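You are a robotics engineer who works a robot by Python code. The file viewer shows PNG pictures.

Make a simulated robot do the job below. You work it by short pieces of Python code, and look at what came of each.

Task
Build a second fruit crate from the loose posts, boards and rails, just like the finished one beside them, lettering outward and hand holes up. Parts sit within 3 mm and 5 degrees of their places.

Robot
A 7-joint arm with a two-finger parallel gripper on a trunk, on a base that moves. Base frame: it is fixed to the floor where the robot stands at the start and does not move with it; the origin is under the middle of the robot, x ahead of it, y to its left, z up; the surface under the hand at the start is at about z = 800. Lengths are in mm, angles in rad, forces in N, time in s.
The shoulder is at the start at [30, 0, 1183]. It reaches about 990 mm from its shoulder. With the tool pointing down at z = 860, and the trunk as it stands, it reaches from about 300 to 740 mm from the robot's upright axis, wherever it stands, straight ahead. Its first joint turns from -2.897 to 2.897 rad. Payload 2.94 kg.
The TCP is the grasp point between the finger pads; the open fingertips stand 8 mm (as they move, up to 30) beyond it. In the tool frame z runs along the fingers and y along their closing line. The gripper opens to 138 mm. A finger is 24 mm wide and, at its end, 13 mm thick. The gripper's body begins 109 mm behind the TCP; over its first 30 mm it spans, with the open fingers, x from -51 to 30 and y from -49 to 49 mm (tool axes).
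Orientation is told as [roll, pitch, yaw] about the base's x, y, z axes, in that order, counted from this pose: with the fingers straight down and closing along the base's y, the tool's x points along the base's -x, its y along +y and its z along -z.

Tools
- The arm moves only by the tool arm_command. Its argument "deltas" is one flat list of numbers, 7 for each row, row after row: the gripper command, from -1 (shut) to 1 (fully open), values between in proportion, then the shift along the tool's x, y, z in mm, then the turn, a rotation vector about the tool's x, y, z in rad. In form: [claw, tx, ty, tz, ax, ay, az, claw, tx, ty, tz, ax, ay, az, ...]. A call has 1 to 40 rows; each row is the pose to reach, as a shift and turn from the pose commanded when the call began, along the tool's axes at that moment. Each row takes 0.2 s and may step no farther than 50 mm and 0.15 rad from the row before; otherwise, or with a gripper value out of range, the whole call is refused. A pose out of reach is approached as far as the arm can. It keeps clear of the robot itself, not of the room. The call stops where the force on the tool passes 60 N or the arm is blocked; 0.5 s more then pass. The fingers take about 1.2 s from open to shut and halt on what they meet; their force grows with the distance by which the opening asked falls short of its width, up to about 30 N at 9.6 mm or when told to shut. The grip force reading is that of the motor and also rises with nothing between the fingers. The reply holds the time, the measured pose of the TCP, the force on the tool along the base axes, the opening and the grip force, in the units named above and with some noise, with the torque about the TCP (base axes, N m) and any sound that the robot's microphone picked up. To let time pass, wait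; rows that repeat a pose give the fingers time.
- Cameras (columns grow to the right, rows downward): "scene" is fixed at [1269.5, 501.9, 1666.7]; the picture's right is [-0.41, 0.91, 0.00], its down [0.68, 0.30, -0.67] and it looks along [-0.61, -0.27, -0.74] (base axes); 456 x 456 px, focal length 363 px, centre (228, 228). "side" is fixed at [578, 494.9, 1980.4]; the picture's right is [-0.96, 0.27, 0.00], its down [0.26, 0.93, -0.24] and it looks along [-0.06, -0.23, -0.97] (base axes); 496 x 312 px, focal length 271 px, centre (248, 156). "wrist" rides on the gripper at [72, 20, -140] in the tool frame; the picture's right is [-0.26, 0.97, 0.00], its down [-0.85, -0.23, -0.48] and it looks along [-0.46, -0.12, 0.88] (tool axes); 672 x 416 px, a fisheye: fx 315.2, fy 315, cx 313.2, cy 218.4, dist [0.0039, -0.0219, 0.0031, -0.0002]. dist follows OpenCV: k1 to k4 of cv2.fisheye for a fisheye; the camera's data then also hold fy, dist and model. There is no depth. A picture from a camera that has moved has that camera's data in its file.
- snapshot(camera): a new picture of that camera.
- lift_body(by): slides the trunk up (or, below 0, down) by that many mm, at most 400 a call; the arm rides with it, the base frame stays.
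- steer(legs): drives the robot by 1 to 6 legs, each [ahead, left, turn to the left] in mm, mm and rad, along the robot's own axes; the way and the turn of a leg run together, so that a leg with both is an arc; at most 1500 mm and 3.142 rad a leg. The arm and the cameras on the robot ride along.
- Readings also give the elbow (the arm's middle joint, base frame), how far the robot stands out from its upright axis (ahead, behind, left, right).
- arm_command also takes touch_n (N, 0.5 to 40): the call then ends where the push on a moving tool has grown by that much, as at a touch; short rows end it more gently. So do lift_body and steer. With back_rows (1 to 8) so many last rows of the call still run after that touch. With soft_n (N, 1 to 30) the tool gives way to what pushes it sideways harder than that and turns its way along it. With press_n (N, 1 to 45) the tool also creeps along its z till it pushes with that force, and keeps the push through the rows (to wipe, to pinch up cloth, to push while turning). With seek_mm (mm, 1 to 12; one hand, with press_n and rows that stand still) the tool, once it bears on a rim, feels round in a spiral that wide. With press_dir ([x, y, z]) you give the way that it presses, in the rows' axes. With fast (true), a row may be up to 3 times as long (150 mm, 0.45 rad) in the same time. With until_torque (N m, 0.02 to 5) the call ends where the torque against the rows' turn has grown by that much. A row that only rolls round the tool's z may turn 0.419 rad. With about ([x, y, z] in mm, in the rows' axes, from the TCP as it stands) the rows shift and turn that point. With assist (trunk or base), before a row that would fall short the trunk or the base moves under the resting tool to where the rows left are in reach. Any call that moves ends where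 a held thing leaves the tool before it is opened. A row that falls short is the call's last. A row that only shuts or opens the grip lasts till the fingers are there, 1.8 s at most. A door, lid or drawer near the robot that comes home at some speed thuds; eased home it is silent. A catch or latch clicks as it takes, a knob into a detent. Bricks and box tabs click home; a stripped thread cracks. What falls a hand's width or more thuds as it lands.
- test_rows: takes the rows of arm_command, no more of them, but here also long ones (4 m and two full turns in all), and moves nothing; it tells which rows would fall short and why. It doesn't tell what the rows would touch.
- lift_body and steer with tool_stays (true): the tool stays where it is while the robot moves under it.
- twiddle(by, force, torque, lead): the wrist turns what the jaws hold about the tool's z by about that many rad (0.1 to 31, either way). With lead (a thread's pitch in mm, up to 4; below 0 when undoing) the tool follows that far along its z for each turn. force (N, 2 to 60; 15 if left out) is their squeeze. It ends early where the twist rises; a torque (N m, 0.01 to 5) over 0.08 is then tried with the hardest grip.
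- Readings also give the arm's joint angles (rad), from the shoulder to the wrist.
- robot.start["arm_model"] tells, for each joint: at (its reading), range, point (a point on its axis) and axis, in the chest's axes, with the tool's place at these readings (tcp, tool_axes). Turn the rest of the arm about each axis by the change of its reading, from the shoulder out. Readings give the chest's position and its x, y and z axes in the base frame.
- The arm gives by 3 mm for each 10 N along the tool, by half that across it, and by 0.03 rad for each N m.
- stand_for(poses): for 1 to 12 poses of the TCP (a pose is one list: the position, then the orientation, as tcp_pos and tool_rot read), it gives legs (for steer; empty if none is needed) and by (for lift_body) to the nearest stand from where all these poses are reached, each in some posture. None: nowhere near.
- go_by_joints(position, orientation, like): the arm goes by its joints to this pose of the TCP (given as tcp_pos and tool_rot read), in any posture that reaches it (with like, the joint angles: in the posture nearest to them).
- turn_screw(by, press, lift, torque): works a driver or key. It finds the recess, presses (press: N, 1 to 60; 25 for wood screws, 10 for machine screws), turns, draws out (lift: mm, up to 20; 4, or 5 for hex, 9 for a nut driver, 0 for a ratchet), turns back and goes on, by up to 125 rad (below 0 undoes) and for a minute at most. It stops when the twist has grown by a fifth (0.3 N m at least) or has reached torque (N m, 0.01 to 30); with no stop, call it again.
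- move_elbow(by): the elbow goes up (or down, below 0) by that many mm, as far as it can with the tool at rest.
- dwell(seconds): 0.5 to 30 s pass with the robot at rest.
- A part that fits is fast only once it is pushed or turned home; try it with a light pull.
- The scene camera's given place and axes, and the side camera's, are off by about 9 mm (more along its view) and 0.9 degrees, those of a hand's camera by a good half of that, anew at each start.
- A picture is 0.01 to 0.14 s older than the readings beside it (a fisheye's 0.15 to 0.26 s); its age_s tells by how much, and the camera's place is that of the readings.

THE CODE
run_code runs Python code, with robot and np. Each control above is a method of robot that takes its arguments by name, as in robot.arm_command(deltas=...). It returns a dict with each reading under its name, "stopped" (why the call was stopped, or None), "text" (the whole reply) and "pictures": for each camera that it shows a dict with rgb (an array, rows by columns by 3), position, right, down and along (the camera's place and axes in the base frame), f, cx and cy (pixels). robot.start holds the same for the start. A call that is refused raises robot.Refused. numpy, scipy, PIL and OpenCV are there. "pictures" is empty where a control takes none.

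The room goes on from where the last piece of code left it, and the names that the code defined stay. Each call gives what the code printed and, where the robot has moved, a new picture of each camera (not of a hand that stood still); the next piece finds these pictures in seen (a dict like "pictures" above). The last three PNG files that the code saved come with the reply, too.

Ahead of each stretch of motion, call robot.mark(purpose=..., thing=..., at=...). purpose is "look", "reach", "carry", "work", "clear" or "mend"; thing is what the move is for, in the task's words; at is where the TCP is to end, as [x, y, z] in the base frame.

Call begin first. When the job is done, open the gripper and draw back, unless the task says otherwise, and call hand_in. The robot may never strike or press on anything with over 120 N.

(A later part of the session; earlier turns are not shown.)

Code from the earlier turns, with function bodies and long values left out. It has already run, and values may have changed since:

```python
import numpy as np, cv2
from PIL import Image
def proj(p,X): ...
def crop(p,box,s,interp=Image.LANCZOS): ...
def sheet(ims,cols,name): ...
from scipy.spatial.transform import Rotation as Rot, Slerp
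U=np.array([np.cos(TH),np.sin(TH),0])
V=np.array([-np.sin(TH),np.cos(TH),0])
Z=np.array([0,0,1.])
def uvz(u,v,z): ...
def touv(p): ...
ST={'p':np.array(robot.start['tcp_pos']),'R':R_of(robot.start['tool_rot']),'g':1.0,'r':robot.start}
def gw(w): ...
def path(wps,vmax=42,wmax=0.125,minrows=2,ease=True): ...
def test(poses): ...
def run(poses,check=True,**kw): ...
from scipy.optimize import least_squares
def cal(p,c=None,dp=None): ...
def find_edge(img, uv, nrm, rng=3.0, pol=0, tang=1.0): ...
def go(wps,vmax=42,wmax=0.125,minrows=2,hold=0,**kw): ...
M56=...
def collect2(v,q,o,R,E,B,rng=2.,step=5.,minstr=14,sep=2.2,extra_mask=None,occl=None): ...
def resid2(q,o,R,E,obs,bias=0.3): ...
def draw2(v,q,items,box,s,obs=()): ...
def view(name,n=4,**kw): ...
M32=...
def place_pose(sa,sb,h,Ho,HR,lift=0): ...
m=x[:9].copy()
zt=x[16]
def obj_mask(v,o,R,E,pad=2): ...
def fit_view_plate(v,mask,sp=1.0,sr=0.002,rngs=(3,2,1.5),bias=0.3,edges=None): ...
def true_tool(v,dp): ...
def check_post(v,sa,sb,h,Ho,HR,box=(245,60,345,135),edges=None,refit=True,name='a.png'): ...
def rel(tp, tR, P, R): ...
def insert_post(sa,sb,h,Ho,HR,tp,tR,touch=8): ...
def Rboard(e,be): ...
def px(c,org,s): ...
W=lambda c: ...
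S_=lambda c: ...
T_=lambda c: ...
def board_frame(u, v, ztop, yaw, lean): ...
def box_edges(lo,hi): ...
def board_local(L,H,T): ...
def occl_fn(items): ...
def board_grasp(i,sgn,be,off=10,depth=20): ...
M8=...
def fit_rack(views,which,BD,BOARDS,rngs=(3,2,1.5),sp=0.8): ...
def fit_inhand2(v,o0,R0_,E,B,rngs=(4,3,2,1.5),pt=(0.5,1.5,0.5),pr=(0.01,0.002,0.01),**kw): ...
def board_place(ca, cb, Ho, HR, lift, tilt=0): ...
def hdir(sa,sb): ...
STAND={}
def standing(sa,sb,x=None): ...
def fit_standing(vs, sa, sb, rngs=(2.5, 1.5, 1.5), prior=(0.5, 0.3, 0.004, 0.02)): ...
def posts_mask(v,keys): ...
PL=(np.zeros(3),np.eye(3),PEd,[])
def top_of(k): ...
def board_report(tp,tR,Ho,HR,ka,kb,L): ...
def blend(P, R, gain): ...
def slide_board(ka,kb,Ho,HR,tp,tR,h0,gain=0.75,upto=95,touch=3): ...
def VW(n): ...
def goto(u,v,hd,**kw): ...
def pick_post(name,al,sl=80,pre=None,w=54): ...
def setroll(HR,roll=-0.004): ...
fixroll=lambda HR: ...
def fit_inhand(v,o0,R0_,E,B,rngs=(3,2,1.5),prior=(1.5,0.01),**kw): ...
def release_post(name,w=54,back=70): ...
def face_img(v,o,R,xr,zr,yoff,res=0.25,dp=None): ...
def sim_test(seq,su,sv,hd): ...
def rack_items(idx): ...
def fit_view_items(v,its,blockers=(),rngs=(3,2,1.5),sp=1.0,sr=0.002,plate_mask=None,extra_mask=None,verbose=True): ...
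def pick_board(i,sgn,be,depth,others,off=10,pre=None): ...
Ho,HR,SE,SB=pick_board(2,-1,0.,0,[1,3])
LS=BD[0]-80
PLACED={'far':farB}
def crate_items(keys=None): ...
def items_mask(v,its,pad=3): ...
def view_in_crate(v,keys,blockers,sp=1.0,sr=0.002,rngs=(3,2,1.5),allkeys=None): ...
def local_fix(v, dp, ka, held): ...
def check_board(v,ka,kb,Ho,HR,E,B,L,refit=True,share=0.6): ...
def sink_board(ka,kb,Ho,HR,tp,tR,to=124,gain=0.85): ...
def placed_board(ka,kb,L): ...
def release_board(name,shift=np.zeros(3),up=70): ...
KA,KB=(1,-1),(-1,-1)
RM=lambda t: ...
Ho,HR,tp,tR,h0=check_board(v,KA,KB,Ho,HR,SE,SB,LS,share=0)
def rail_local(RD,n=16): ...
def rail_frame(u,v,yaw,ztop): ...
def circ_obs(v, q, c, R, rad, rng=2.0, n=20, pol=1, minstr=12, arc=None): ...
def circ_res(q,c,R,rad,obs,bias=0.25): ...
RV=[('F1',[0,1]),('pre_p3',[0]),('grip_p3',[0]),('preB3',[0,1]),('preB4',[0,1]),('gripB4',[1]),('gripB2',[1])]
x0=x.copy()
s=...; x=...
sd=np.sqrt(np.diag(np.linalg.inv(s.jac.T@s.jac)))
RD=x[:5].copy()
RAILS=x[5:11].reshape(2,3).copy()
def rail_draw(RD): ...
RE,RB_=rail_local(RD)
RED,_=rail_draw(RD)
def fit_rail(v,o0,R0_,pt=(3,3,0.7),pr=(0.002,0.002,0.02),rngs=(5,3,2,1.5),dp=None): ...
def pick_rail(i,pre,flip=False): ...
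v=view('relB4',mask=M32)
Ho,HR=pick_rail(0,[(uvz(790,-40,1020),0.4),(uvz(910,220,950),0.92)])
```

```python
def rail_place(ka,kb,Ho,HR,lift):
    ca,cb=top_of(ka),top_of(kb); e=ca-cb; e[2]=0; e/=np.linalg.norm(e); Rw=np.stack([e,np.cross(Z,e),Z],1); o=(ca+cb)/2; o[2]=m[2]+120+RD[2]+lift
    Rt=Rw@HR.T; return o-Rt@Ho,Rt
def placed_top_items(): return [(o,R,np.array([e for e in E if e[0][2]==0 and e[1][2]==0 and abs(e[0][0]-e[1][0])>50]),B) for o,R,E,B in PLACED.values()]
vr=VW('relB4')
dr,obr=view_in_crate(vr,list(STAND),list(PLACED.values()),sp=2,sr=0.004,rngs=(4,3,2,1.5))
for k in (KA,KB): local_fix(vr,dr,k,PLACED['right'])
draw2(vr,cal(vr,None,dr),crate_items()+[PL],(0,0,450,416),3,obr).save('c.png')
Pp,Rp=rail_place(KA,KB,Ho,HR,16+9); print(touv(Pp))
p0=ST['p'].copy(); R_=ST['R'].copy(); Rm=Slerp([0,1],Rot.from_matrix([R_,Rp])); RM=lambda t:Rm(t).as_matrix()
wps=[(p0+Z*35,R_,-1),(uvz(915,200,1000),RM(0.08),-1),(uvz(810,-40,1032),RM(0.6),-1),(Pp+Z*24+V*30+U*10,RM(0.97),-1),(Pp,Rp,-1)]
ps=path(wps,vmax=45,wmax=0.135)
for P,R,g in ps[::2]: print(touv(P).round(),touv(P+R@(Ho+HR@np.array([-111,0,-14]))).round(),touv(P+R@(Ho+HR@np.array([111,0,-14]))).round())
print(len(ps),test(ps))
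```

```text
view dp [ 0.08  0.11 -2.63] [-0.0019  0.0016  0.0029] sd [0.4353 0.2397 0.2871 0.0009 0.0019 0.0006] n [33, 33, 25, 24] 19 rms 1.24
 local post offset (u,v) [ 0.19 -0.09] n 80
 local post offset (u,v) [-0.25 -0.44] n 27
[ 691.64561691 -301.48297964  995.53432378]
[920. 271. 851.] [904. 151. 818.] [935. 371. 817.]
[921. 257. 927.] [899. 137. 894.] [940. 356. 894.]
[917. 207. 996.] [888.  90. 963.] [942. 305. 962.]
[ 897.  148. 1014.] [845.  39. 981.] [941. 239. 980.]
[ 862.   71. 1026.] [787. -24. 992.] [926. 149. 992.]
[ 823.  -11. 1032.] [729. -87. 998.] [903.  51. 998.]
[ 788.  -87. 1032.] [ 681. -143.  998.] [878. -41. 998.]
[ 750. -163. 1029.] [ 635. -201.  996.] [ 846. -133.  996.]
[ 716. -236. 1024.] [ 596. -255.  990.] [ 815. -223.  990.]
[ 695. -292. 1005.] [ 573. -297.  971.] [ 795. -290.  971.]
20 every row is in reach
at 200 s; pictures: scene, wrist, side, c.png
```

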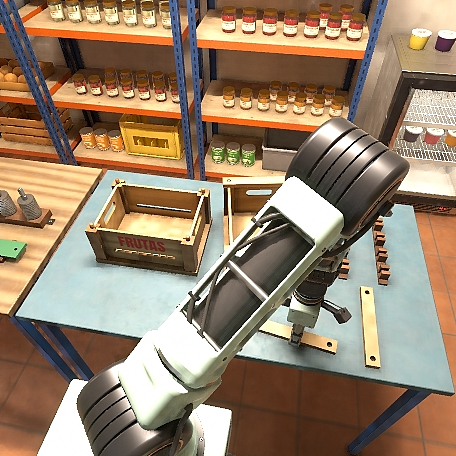

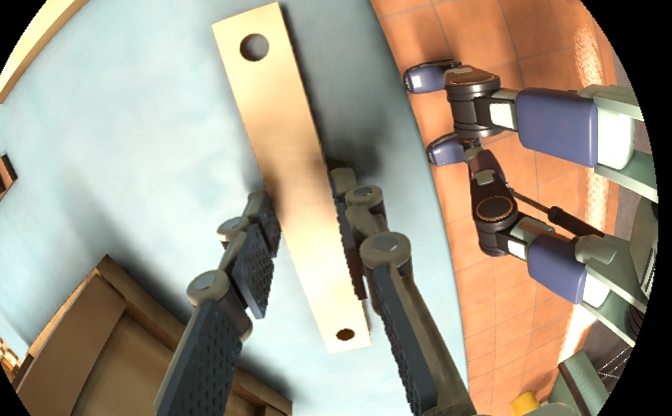

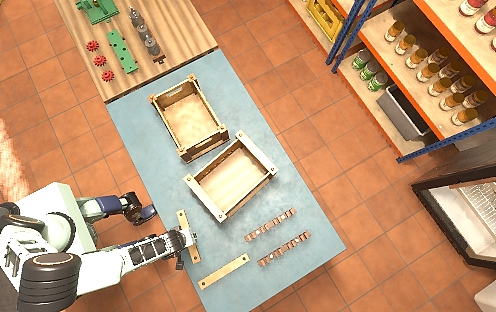

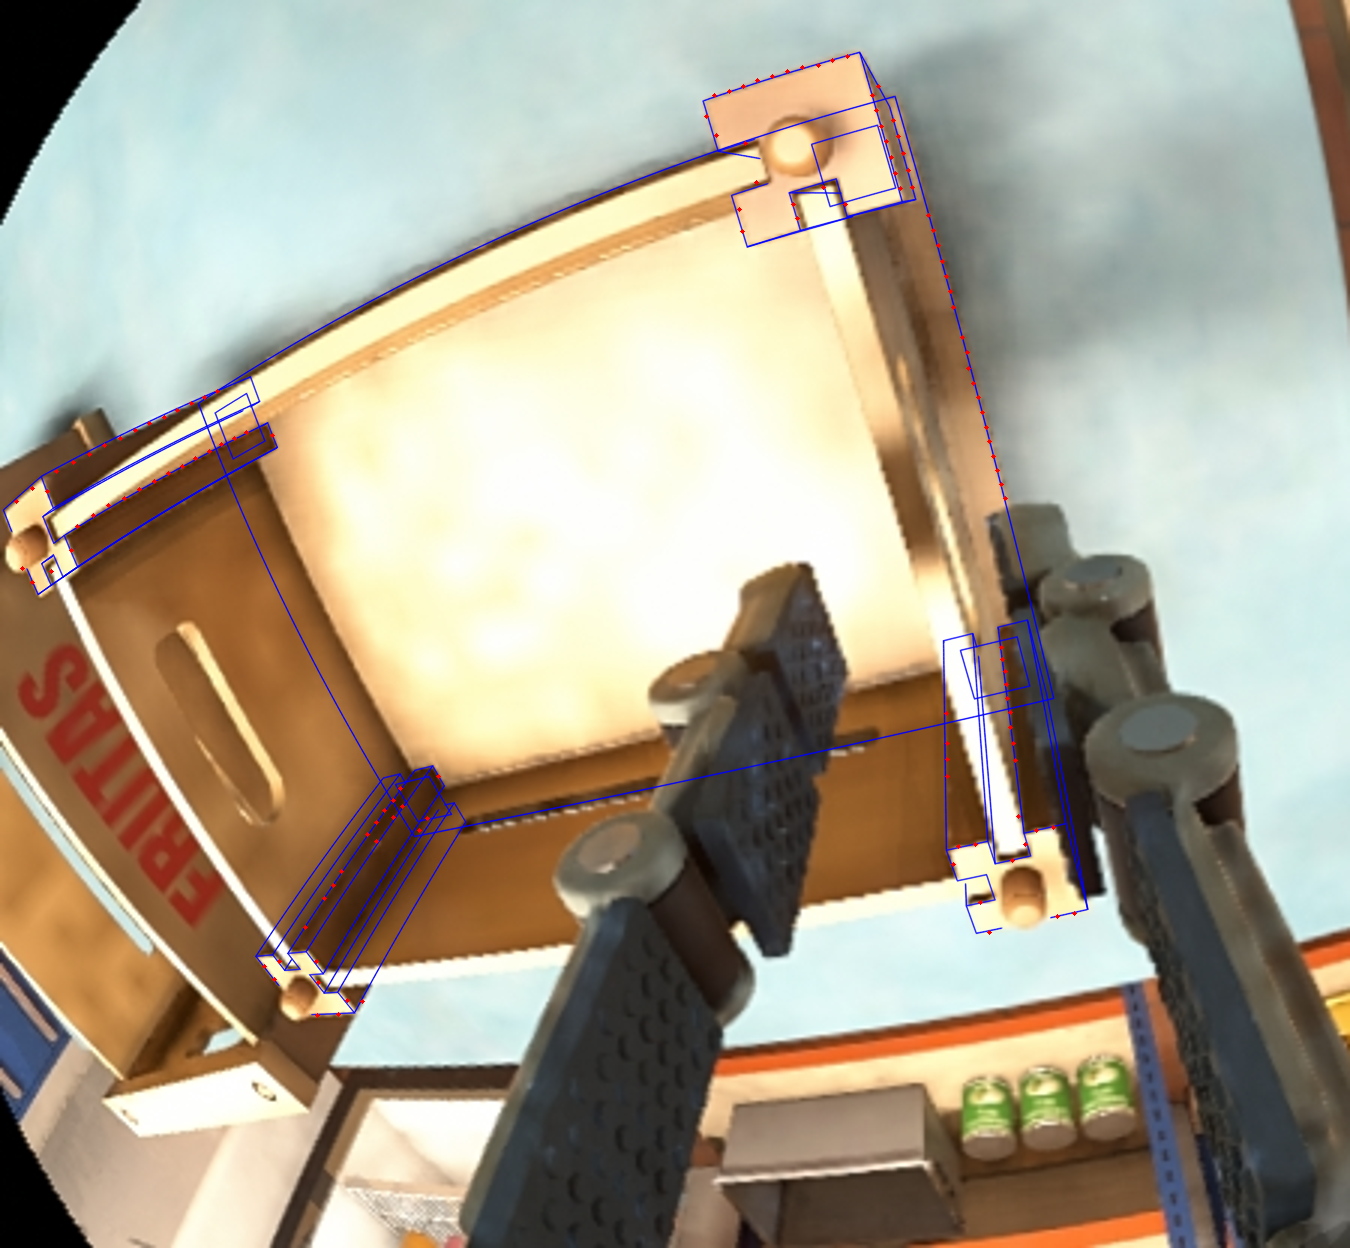

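```python
print(touv(ST['p']), ST['g'])
print(len(ps), [np.round(touv(p[0]),1) for p in ps])
```

```text
[920.29995642 271.00942826 834.5       ] -1
20 [array([920.3, 271. , 851.2]), array([920.3, 270. , 883.4]), array([920.6, 256.8, 927.4]), array([919.8, 233.8, 968.6]), array([916.6, 207.5, 996. ]), array([ 909.3,  181. , 1006.3]), array([ 896.9,  148.5, 1014.1]), array([ 880.7,  111.2, 1020.7]), array([ 862.2,   71. , 1025.8]), array([ 842.6,   29.7, 1029.4]), array([ 823.5,  -10.8, 1031.5]), array([ 805.9,  -48.9, 1032. ]), array([ 787.9,  -86.6, 1031.6]), array([ 768.9, -124.8, 1030.8]), array([ 749.9, -162.8, 1029.2]), array([ 731.8, -200.2, 1026.9]), array([ 715.5, -236.3, 1023.8]), array([ 702. , -270.6, 1019.7]), array([ 694.5, -292.5, 1004.7]), array([ 691.6, -301.5,  995.5])]
at 200 s; pictures: none, as the robot has not moved
```

```python
robot.mark(purpose='carry',thing='rail onto the right posts',at=[float(t) for t in Pp-Z*25])
r=run(ps+[ps[-1]]*2)
v=view('hovR0',mask=M32)
held=(v['tp']+v['tR']@Ho,v['tR']@HR,RE,RB_)
crop(v,(0,0,672,416),2,Image.BICUBIC).save('a.png')
```

```text
t 204.6 stop None uv [ 693.2 -301.3  993.9] rot [-0.001, 0.0, -2.879] F [0.5, -0.5, -0.6] T [0.01, -0.04, 0.0] w 31.9 ff 29.1 q [-0.424, 1.04, 0.312, 0.904, -0.284, 1.234, 0.665] chest [1286.8   51.4 1197.5]
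  > mean force: [-0.12, -0.14, -0.36]
   err [ 1.54  0.13 -1.63] [0.0001 0.0042 0.0029] rows 22
at 205 s; pictures: scene, wrist, side, a.png
```

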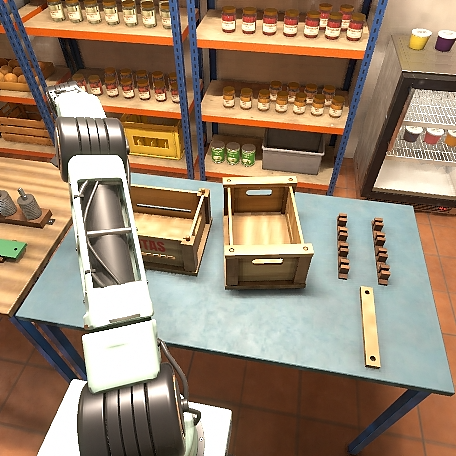

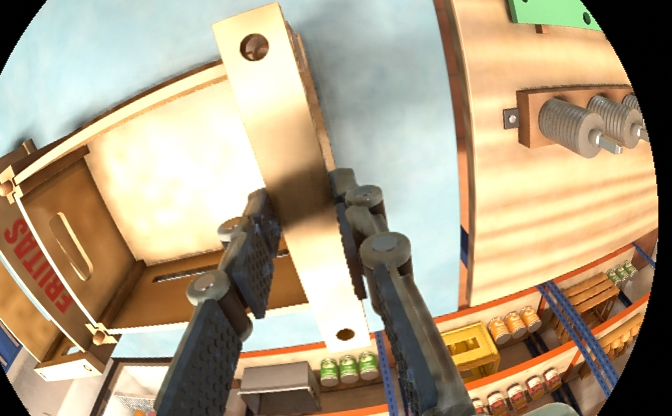

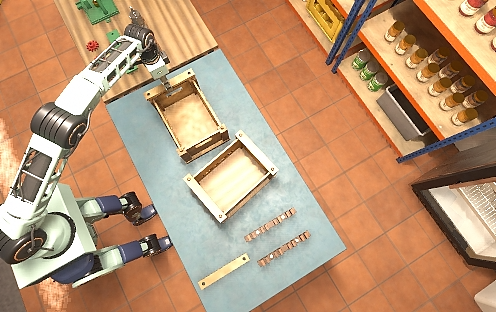

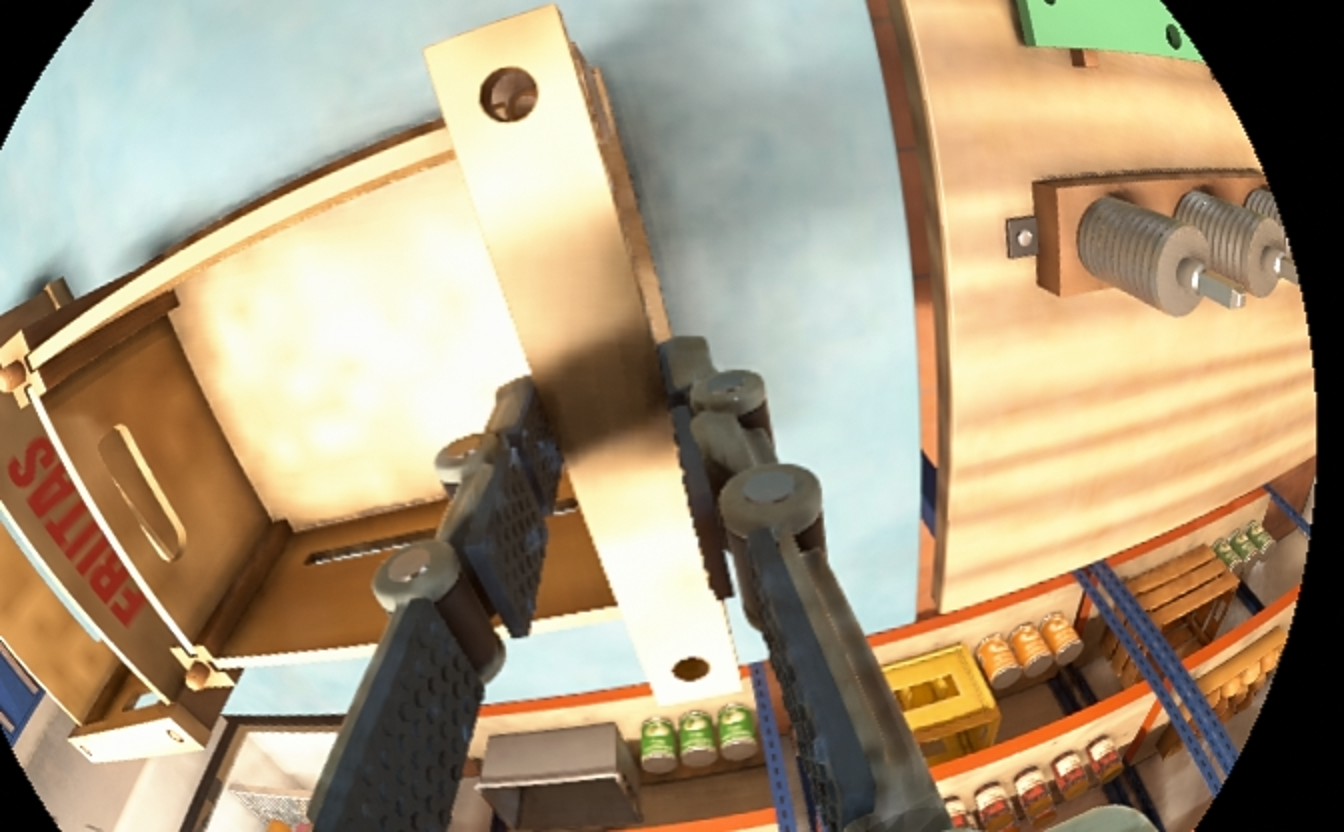

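```python
o,R,ob=fit_rail(v,held[0],held[1],pt=(1.5,1,1),pr=(0.004,0.004,0.005),rngs=(3,2,1.5))
Ho2,HR2=v['tR'].T@(o-v['tp']),v['tR'].T@R; print(Ho2.round(2),HR2.round(4))
held=(o,R,RE,RB_)
its=crate_items()+list(PLACED.values())
pm=items_mask(v,its+[held])|v['mask']
dp,obs=fit_view_items(v,its,[held],rngs=(3,2,1.5),sp=1.5,sr=0.003,plate_mask=pm)
tp,tR=true_tool(v,dp)
q=cal(v,None,dp)
oh,Rh=tp+tR@Ho2,tR@HR2
for sg,k in zip((1,-1),(KA,KB)):
    print(k,touv(oh+Rh[:,0]*sg*RD[3]/2-top_of(k)).round(2))
im=draw2(v,q,its+[(oh,Rh,RED,RB_)],(0,0,400,416),3,obs); im.save('a.png')
def pegdraw(v,q,box,s,ks):
    im=np.array(crop(v,box,s,Image.BICUBIC)); b=np.array(box[:2]); a=np.linspace(0,2*np.pi,40)
    for k in ks:
        c=top_of(k)
        for h,rad,col in [(0,6,(0,255,0)),(16,3.5,(0,0,255))]:
            X=c+Z*h+np.c_[np.cos(a)*rad,np.sin(a)*rad,0*a]; pts=((proj(q,X)-b+0.5)*s-0.5)*16
            cv2.polylines(im,[pts.astype(np.int32)],True,col,1,cv2.LINE_AA,4)
    return Image.fromarray(im)
pegdraw(v,q,(225,15,325,95),10,[KA]).save('b.png')
crop(v,(225,15,325,95),10,Image.BICUBIC).save('c.png')
```

```text
rail d [ 0.0796  0.0286 -0.1454 -0.0004  0.0016  0.0009] n 56 [24, 24] rms 0.72
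[-10.27   0.78  19.7 ] [[ 1.     -0.0015  0.0056]
 [-0.0015 -1.     -0.0003]
 [ 0.0056  0.0002 -1.    ]]
view dp [ 1.71 -0.27 -1.54] [-0.0022  0.0018  0.0028] sd [0.2005 0.2573 0.2378 0.0009 0.0009 0.0005] n [47, 10, 0, 19, 112, 81, 53, 0] 19 rms 0.81
(1, -1) [ 3.08  0.03 35.05]
(-1, -1) [ 2.66 -1.2  36.51]
at 205 s; pictures: a.png, b.png, c.png
```

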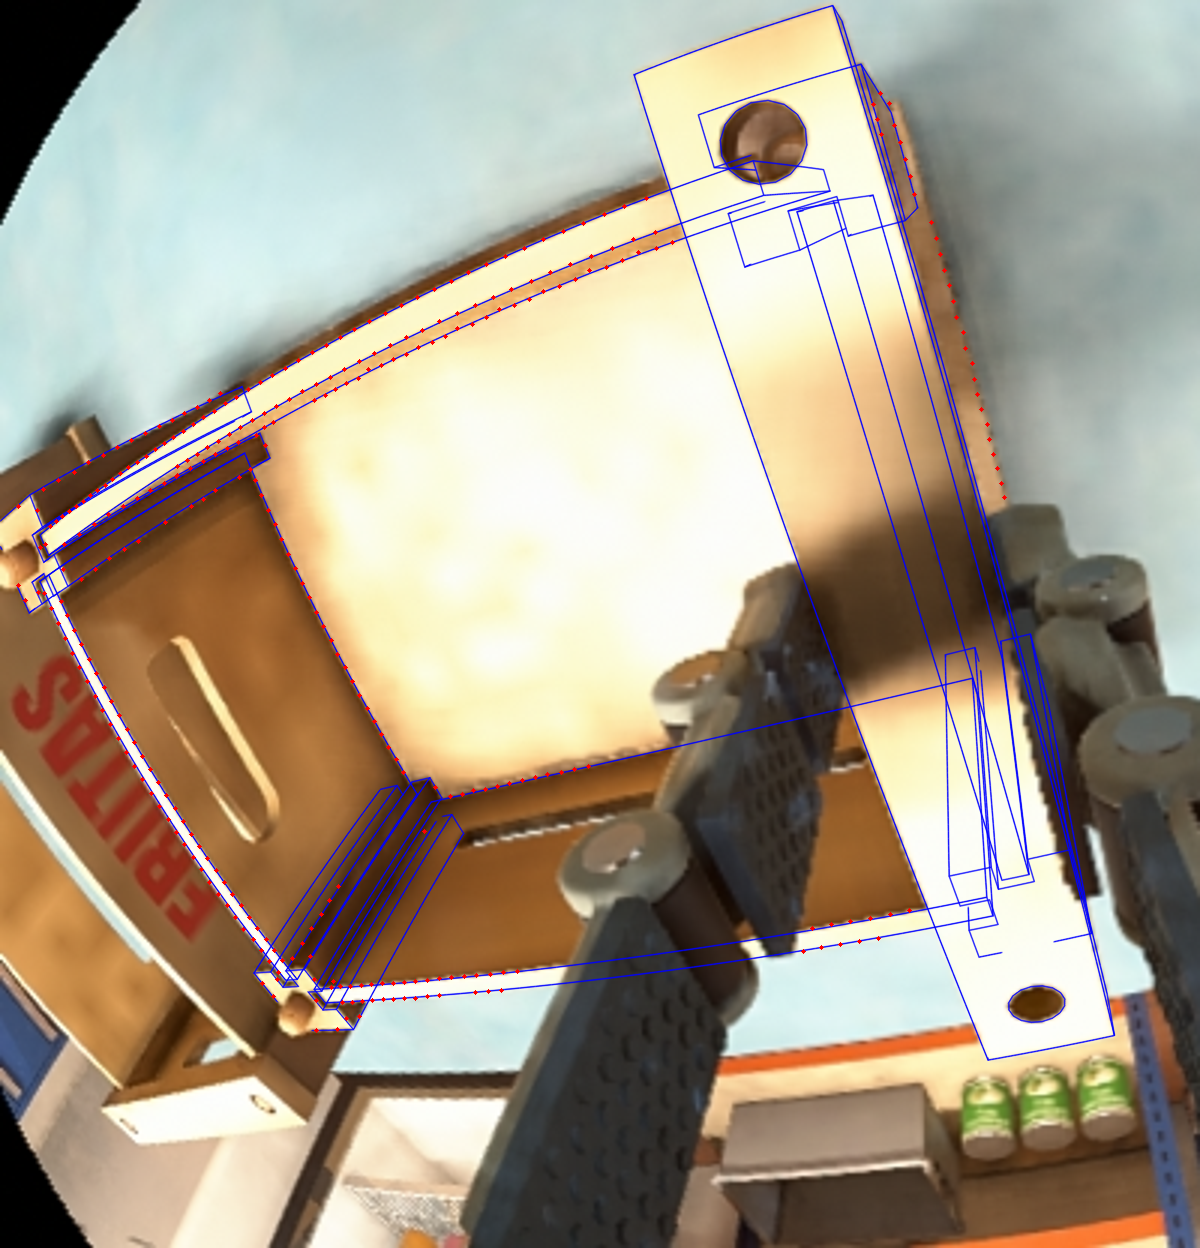

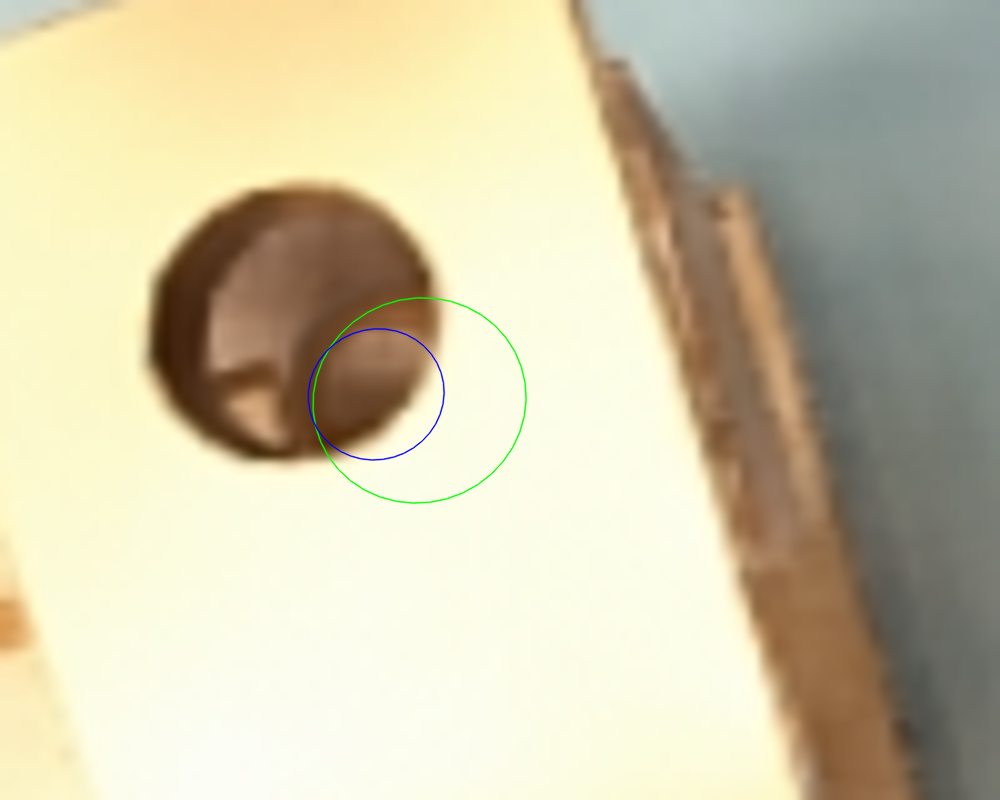

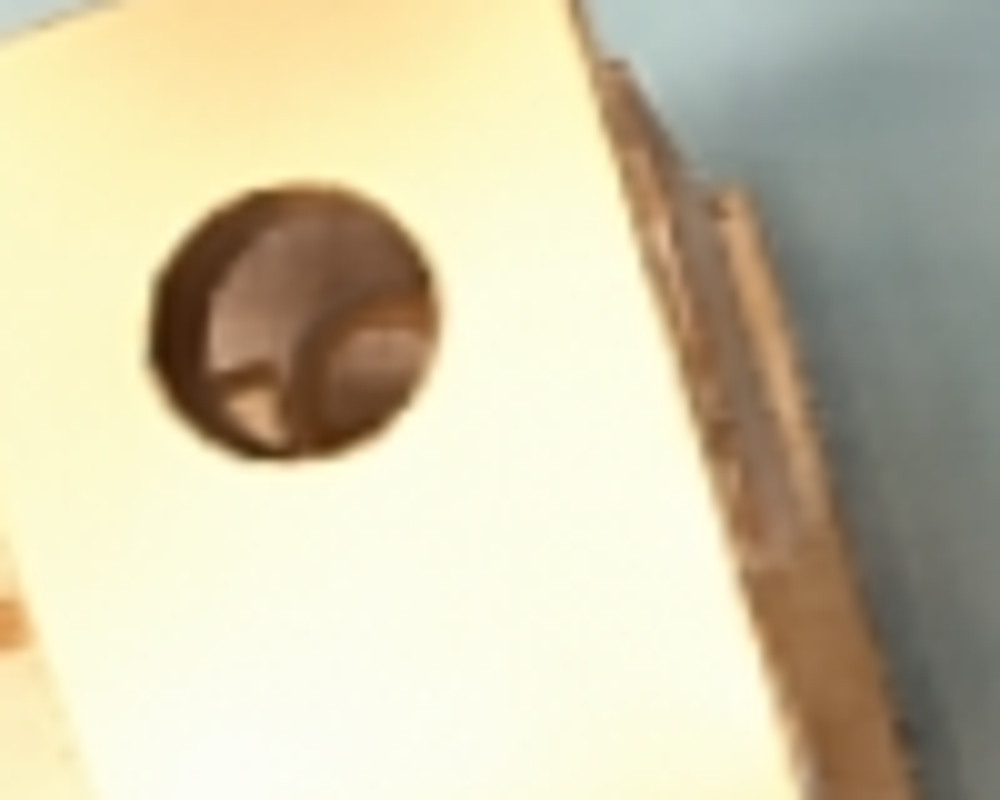

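```python
Ho,HR=Ho2,HR2
P,R=blend(*rel(tp,tR,*rail_place(KA,KB,Ho,HR,19)),0.85)
print(touv(P-ST['p']).round(2))
go([(P,R,-1)],vmax=10,minrows=2,hold=2)
def rail_check(name,ka,kb,Ho,HR,extra=()):
    v=view(name,mask=M32)
    held=(v['tp']+v['tR']@Ho,v['tR']@HR,RE,RB_)
    o,R,ob=fit_rail(v,held[0],held[1],pt=(1.5,1,1),pr=(0.004,0.004,0.005),rngs=(3,2,1.5))
    Ho2,HR2=v['tR'].T@(o-v['tp']),v['tR'].T@R; print(Ho2.round(2))
    held=(o,R,RE,RB_)
    its=crate_items()+list(PLACED.values())
    pm=items_mask(v,its+[held]+list(extra))|v['mask']
    dp,obs=fit_view_items(v,its,[held]+list(extra),rngs=(3,2,1.5),sp=1.5,sr=0.003,plate_mask=pm)
    tp,tR=true_tool(v,dp); q=cal(v,None,dp); oh,Rh=tp+tR@Ho2,tR@HR2
    for sg,k in zip((1,-1),(ka,kb)): print(k,'hole - post top',touv(oh+Rh[:,0]*sg*RD[3]/2-top_of(k)).round(2))
    draw2(v,q,its+[(oh,Rh,RED,RB_)],(0,0,672,416),2,obs).save('a.png')
    pegdraw(v,q,(225,15,325,95),8,[ka]).save('b.png')
    return v,dp,tp,tR,Ho2,HR2
v,dp,tp,tR,Ho2,HR2=rail_check('hovR0b',KA,KB,Ho,HR)
```

```text
[-2.56  0.44 -2.79]
t 205.6 stop None uv [ 690.8 -302.3  990.2] rot [-0.001, 0.011, -2.883] F [0.2, 0.9, -0.7] T [-0.01, 0.03, 0.01] w 31.9 ff 29.5 q [-0.426, 1.061, 0.311, 0.869, -0.281, 1.253, 0.661] chest [1286.8   51.2 1197.5]
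  > mean force: [-0.41, 0.25, -0.44]
   err [ 0.16 -1.38 -0.91] [ 0.0004 -0.0044  0.0016] rows 5
rail d [-0.015  -0.0266  0.1377 -0.0008 -0.0013 -0.0006] n 59 [24, 24] rms 0.81
[-10.28   0.8   19.56]
view dp [1.08 1.85 0.04] [-0.      0.0018  0.0026] sd [0.2206 0.3488 0.2792 0.0011 0.0009 0.0005] n [31, 7, 0, 20, 122, 82, 55, 0] 24 rms 0.74
(1, -1) hole - post top [ 0.33  1.11 34.15]
(-1, -1) hole - post top [-0.12  0.77 33.23]
at 206 s; pictures: scene, wrist, side, a.png, b.png
```

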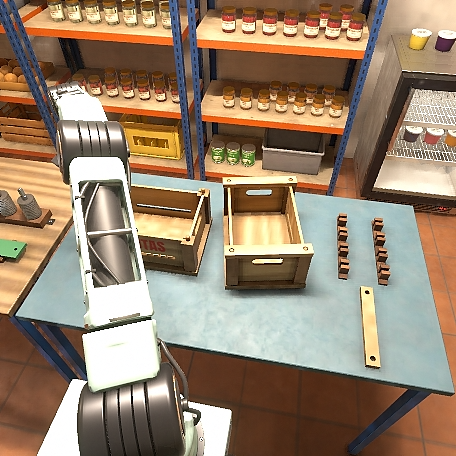

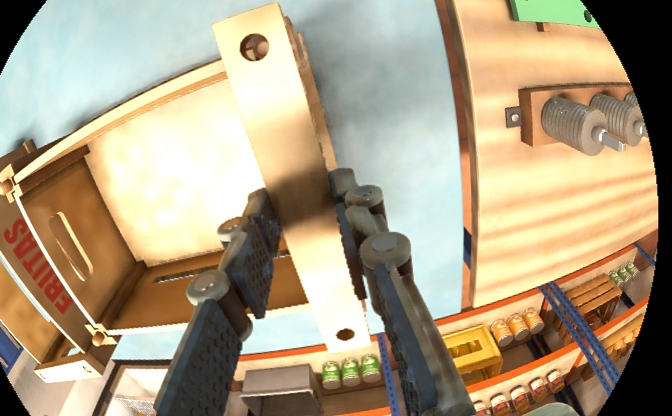

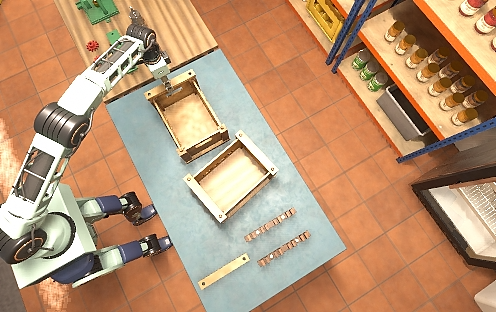

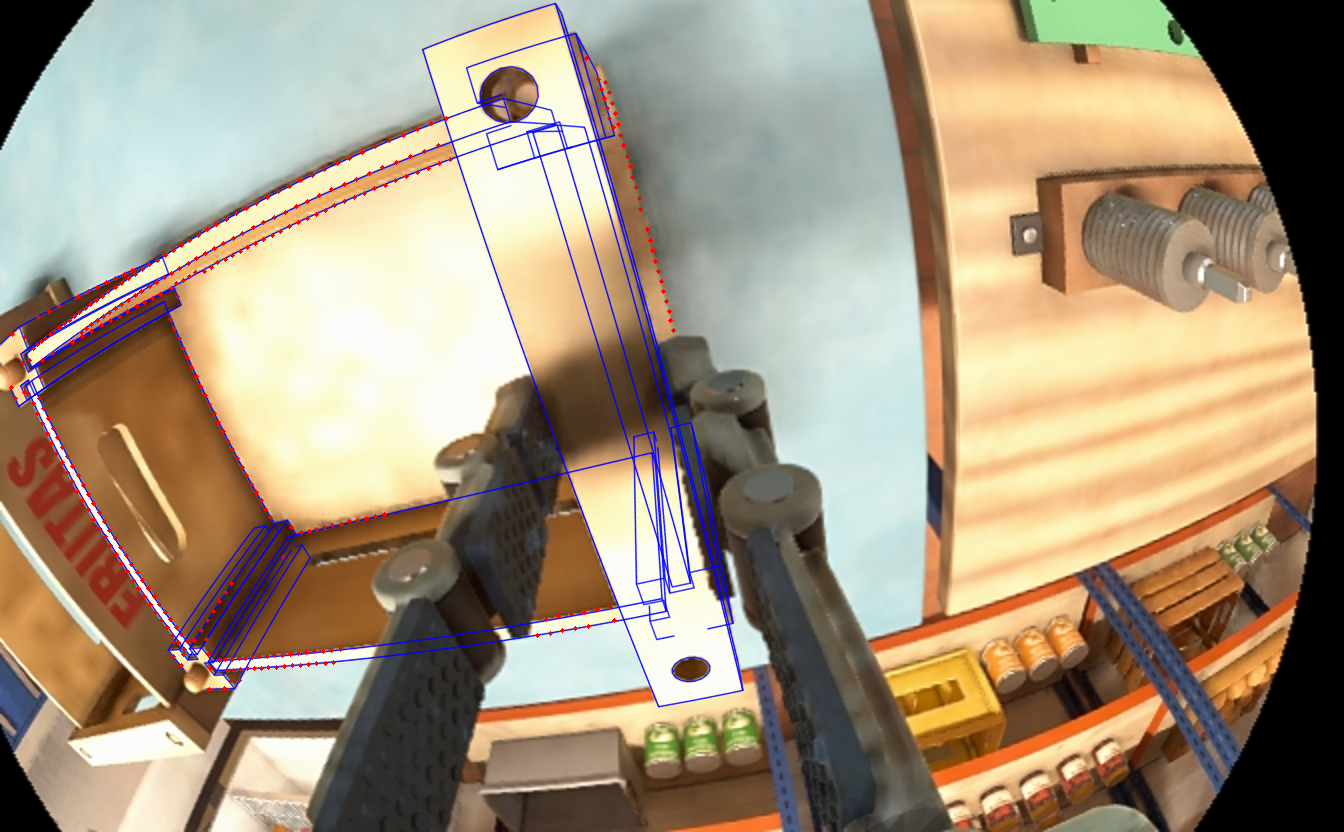

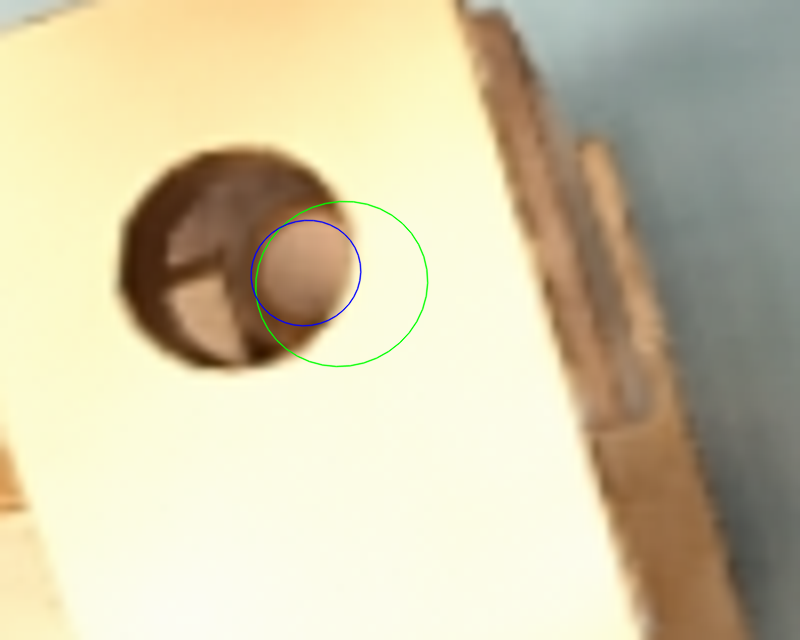

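```python
Ho,HR=Ho2,HR2
P,R=blend(*rel(tp,tR,*rail_place(KA,KB,Ho,HR,0)),0.8)
print(touv(P-ST['p']).round(2)); Pseat=P.copy()
ps=[(P+Z*h,R,-1) for h in (16.5,13,9.5,6,3,1,-1,-2)]
r=run(ps,touch_n=4)
print('above seat',(ST['p']-Pseat)[2].round(2))
v,dp,tp,tR,Ho2,HR2=rail_check('inR0',KA,KB,Ho,HR)
```

```text
[  0.02  -0.76 -19.83]
t 207.4 stop None uv [ 691.4 -301.5  970.5] rot [0.0, 0.003, -2.882] F [-0.7, 0.5, 2.5] T [0.06, -0.06, 0.05] w 31.9 ff 30.3 q [-0.428, 1.077, 0.304, 0.899, -0.286, 1.201, 0.668] chest [1287.    51.5 1197.5]
   err [0.58 1.54 2.13] [-0.0017  0.0037  0.0024] rows 8
above seat 0.13
rail d [-0.0082  0.036  -0.1697  0.0004  0.0015  0.0002] n 61 [24, 24] rms 0.74
[-10.29   0.77  19.73]
view dp [ 0.81  0.4  -0.74] [-0.0007  0.002   0.0025] sd [0.187  0.2664 0.2332 0.0008 0.0009 0.0005] n [25, 8, 0, 19, 125, 84, 66, 0] 18 rms 0.74
(1, -1) hole - post top [ 0.45  0.45 12.68]
(-1, -1) hole - post top [ 0.01 -0.08 13.58]
at 207 s; pictures: scene, wrist, side, a.png, b.png
```

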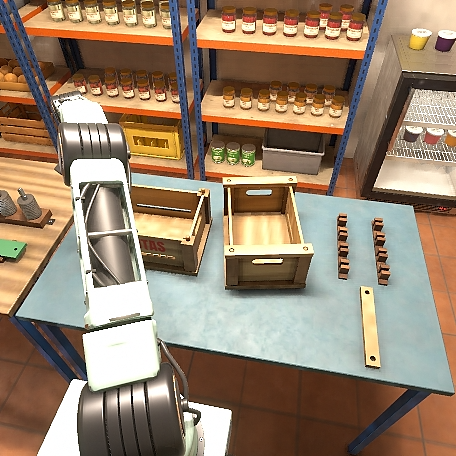

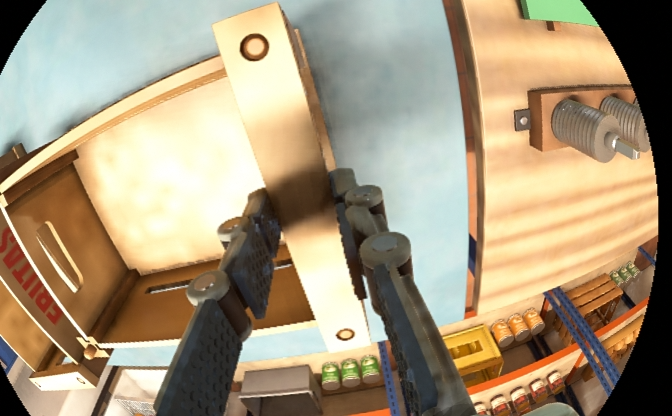

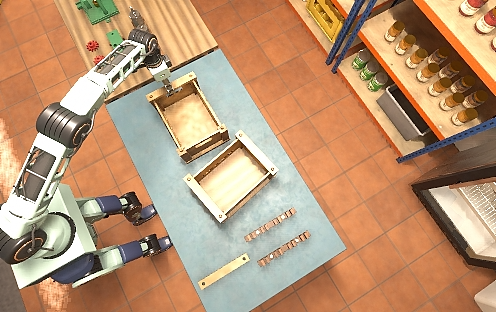

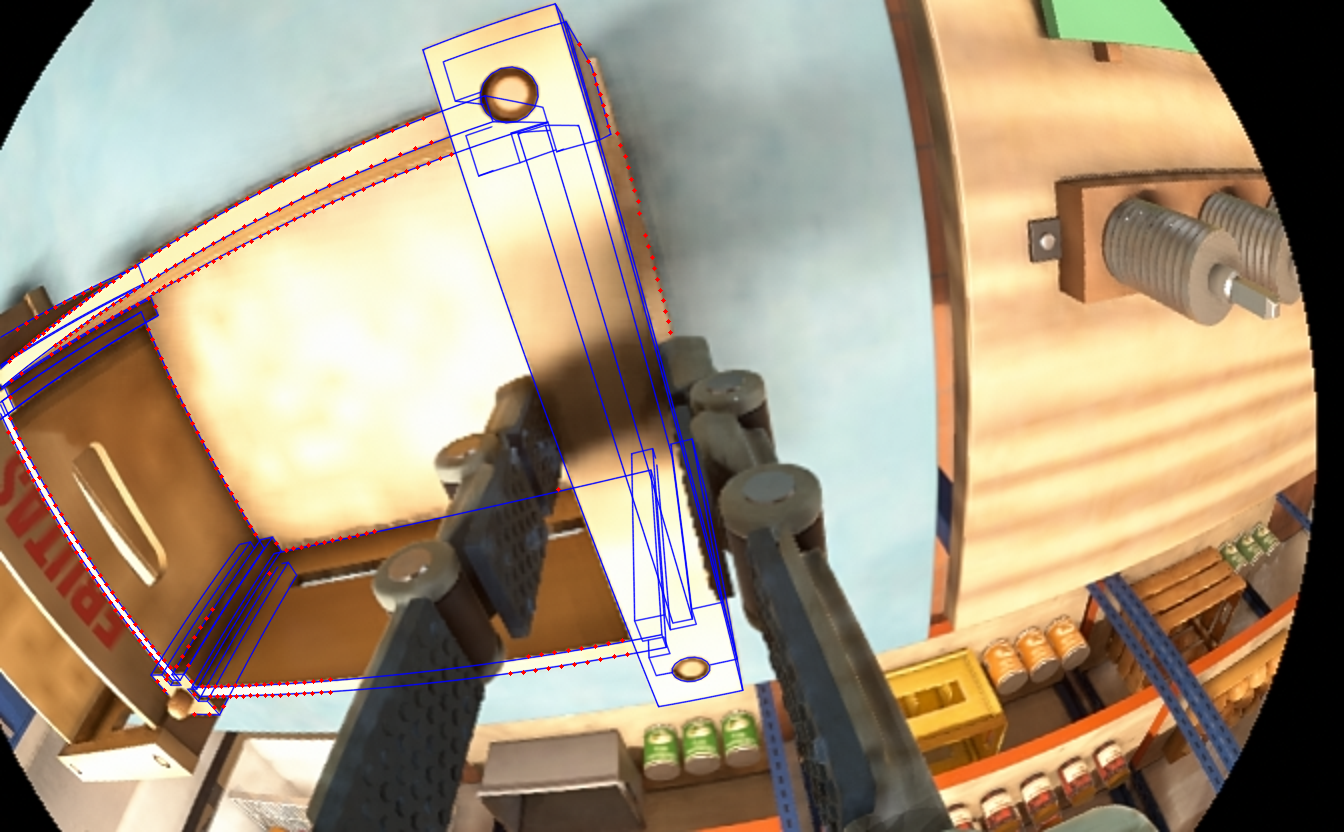

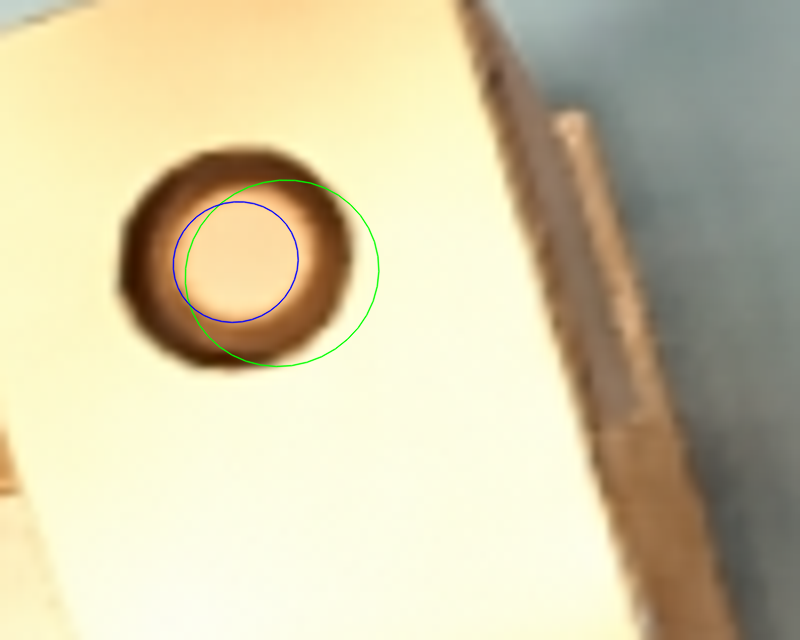

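```python
def release_rail(rise=45):
    P0,R0=ST['p'].copy(),ST['R'].copy()
    robot.mark(purpose='clear',thing='rail',at=[float(t) for t in P0+Z*rise])
    run([(P0,R0,gw(56)),(P0+Z*12,R0,gw(56)),(P0+Z*rise,R0,gw(56))])
PLACED_R={}
def seated_rail(ka,kb):
    ca,cb=top_of(ka),top_of(kb); e=ca-cb; e[2]=0; e/=np.linalg.norm(e); Rw=np.stack([e,np.cross(Z,e),Z],1); o=(ca+cb)/2; o[2]=m[2]+120+RD[2]
    return (o,Rw,RE,RB_)
PLACED_R[0]=seated_rail(KA,KB)
release_rail()
v=view('relR0',mask=M56)
o1,R1=rail_frame(*RAILS[1],zt+RD[2]); Pg=o1+R1[:,0]*10; Pg[2]=zt+33.5; Rg=Rboard(R1[:,0],0)
pre=[(uvz(745,-140,1030),0.25),(uvz(835,220,1020),0.7),(uvz(865,420,945),1.0)]
Rm=Slerp([0,1],Rot.from_matrix([ST['R'],Rg]))
pp=path([(p,Rm(t).as_matrix(),gw(56)) for p,t in pre]+[(Pg+Z*45,Rg,gw(56))],45,0.125,2)
print(len(pp),[touv(p[0]).round(0) for p in pp]); print(test(pp))
draw2(v,cal(v),[(*PLACED_R[0][:2],RED,RB_)],(150,0,450,416),2).save('a.png')
```

```text
t 208.7 stop None uv [ 690.1 -301.2 1014.1] rot [0.002, 0.001, -2.882] F [0.3, 0.8, -0.7] T [-0.03, 0.03, 0.03] w 56.2 ff 0.1 q [-0.429, 1.03, 0.307, 0.859, -0.272, 1.285, 0.656] chest [1286.6   51.3 1197.4]
   err [-1.26  0.31 -1.4 ] [-0.0024  0.0014 -0.    ] rows 3
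21 [array([ 696., -285., 1016.]), array([ 708., -253., 1021.]), array([ 723., -212., 1026.]), array([ 736., -171., 1029.]), array([ 748., -129., 1030.]), array([ 758.,  -87., 1030.]), array([ 769.,  -44., 1029.]), array([ 780.,   -2., 1029.]), array([ 790.,   41., 1028.]), array([ 801.,   83., 1026.]), array([ 811.,  125., 1025.]), array([ 822.,  167., 1023.]), array([ 832.,  208., 1021.]), array([ 842.,  250., 1017.]), array([ 850.,  295., 1007.]), array([856., 339., 992.]), array([861., 380., 973.]), array([864., 413., 951.]), array([866., 437., 921.]), array([867., 450., 892.]), array([867., 455., 878.])]
every row is in reach
at 209 s; pictures: scene, wrist, side, a.png
```

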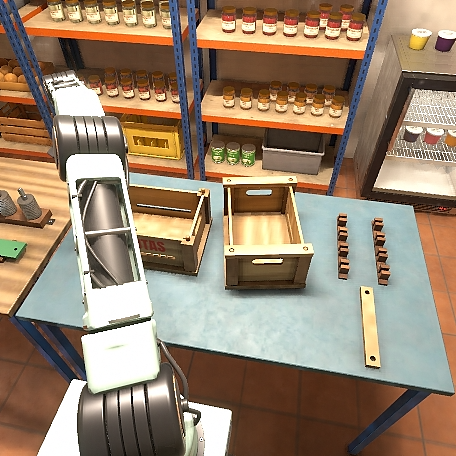

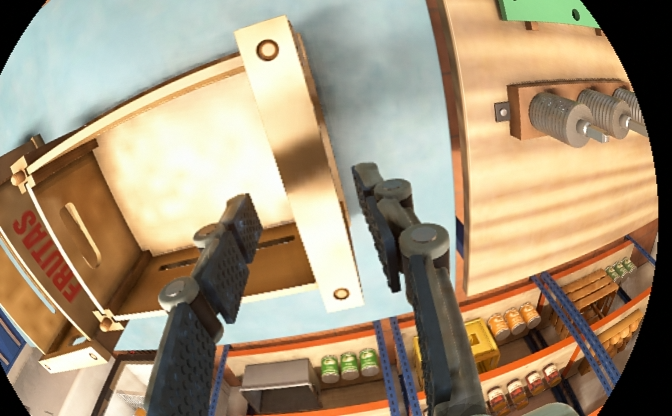

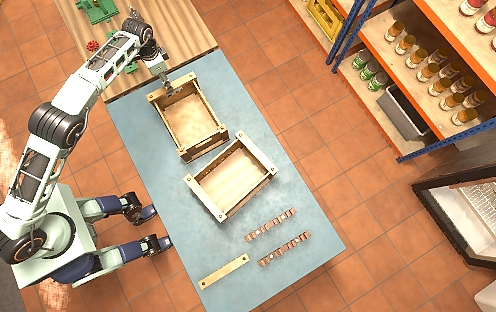

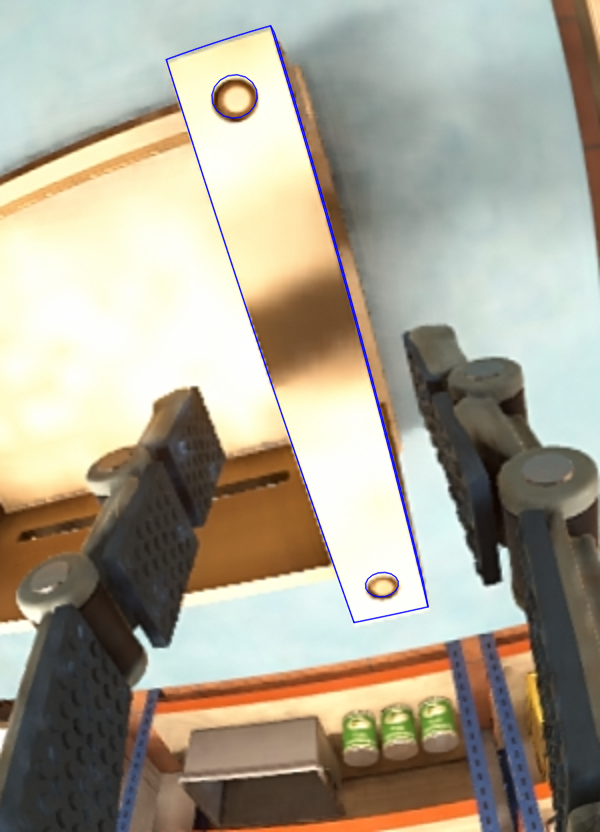

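```python
Ho,HR=pick_rail(1,pre)
```

```text
t 213.5 stop None uv [873.3 454.2 880.1] rot [-0.002, 0.001, -2.9] F [0.2, -0.3, 0.3] T [0.03, -0.03, -0.03] w 56.2 ff 0.1 q [0.925, 0.902, 0.169, 1.536, -0.208, 0.719, -0.66] chest [1286.8   51.2 1197.9]
  > mean force: [-0.34, 0.44, -0.35]
   err [ 6.42 -0.75  1.96] [ 0.0022 -0.0005 -0.0077] rows 23
rail d [-1.1854 -1.1369 -0.156  -0.0002  0.0012 -0.0031] n 60 [24, 24] rms 0.53
t 215.7 stop None uv [864.6 455.1 834.4] rot [0.002, -0.002, -2.889] F [0.5, 0.7, 0.0] T [0.0, 0.0, -0.02] w 31.8 ff 30.1 q [0.909, 1.009, 0.161, 1.484, -0.215, 0.667, -0.66] chest [1286.7   51.3 1197.9]
  > mean force: [0.25, 0.15, 0.18]
   err [-1.16  0.27  1.26] [-0.0024  0.0014  0.0064] rows 8
rail d [-0.6025  0.2239  0.2797 -0.0018  0.0004  0.0061] n 71 [24, 24] rms 0.52
[-9.41  0.94 20.73] [[ 1.      0.0003 -0.0003]
 [ 0.0003 -1.     -0.0001]
 [-0.0003  0.0001 -1.    ]]
at 216 s; pictures: scene, wrist, side, a.png, b.png
```

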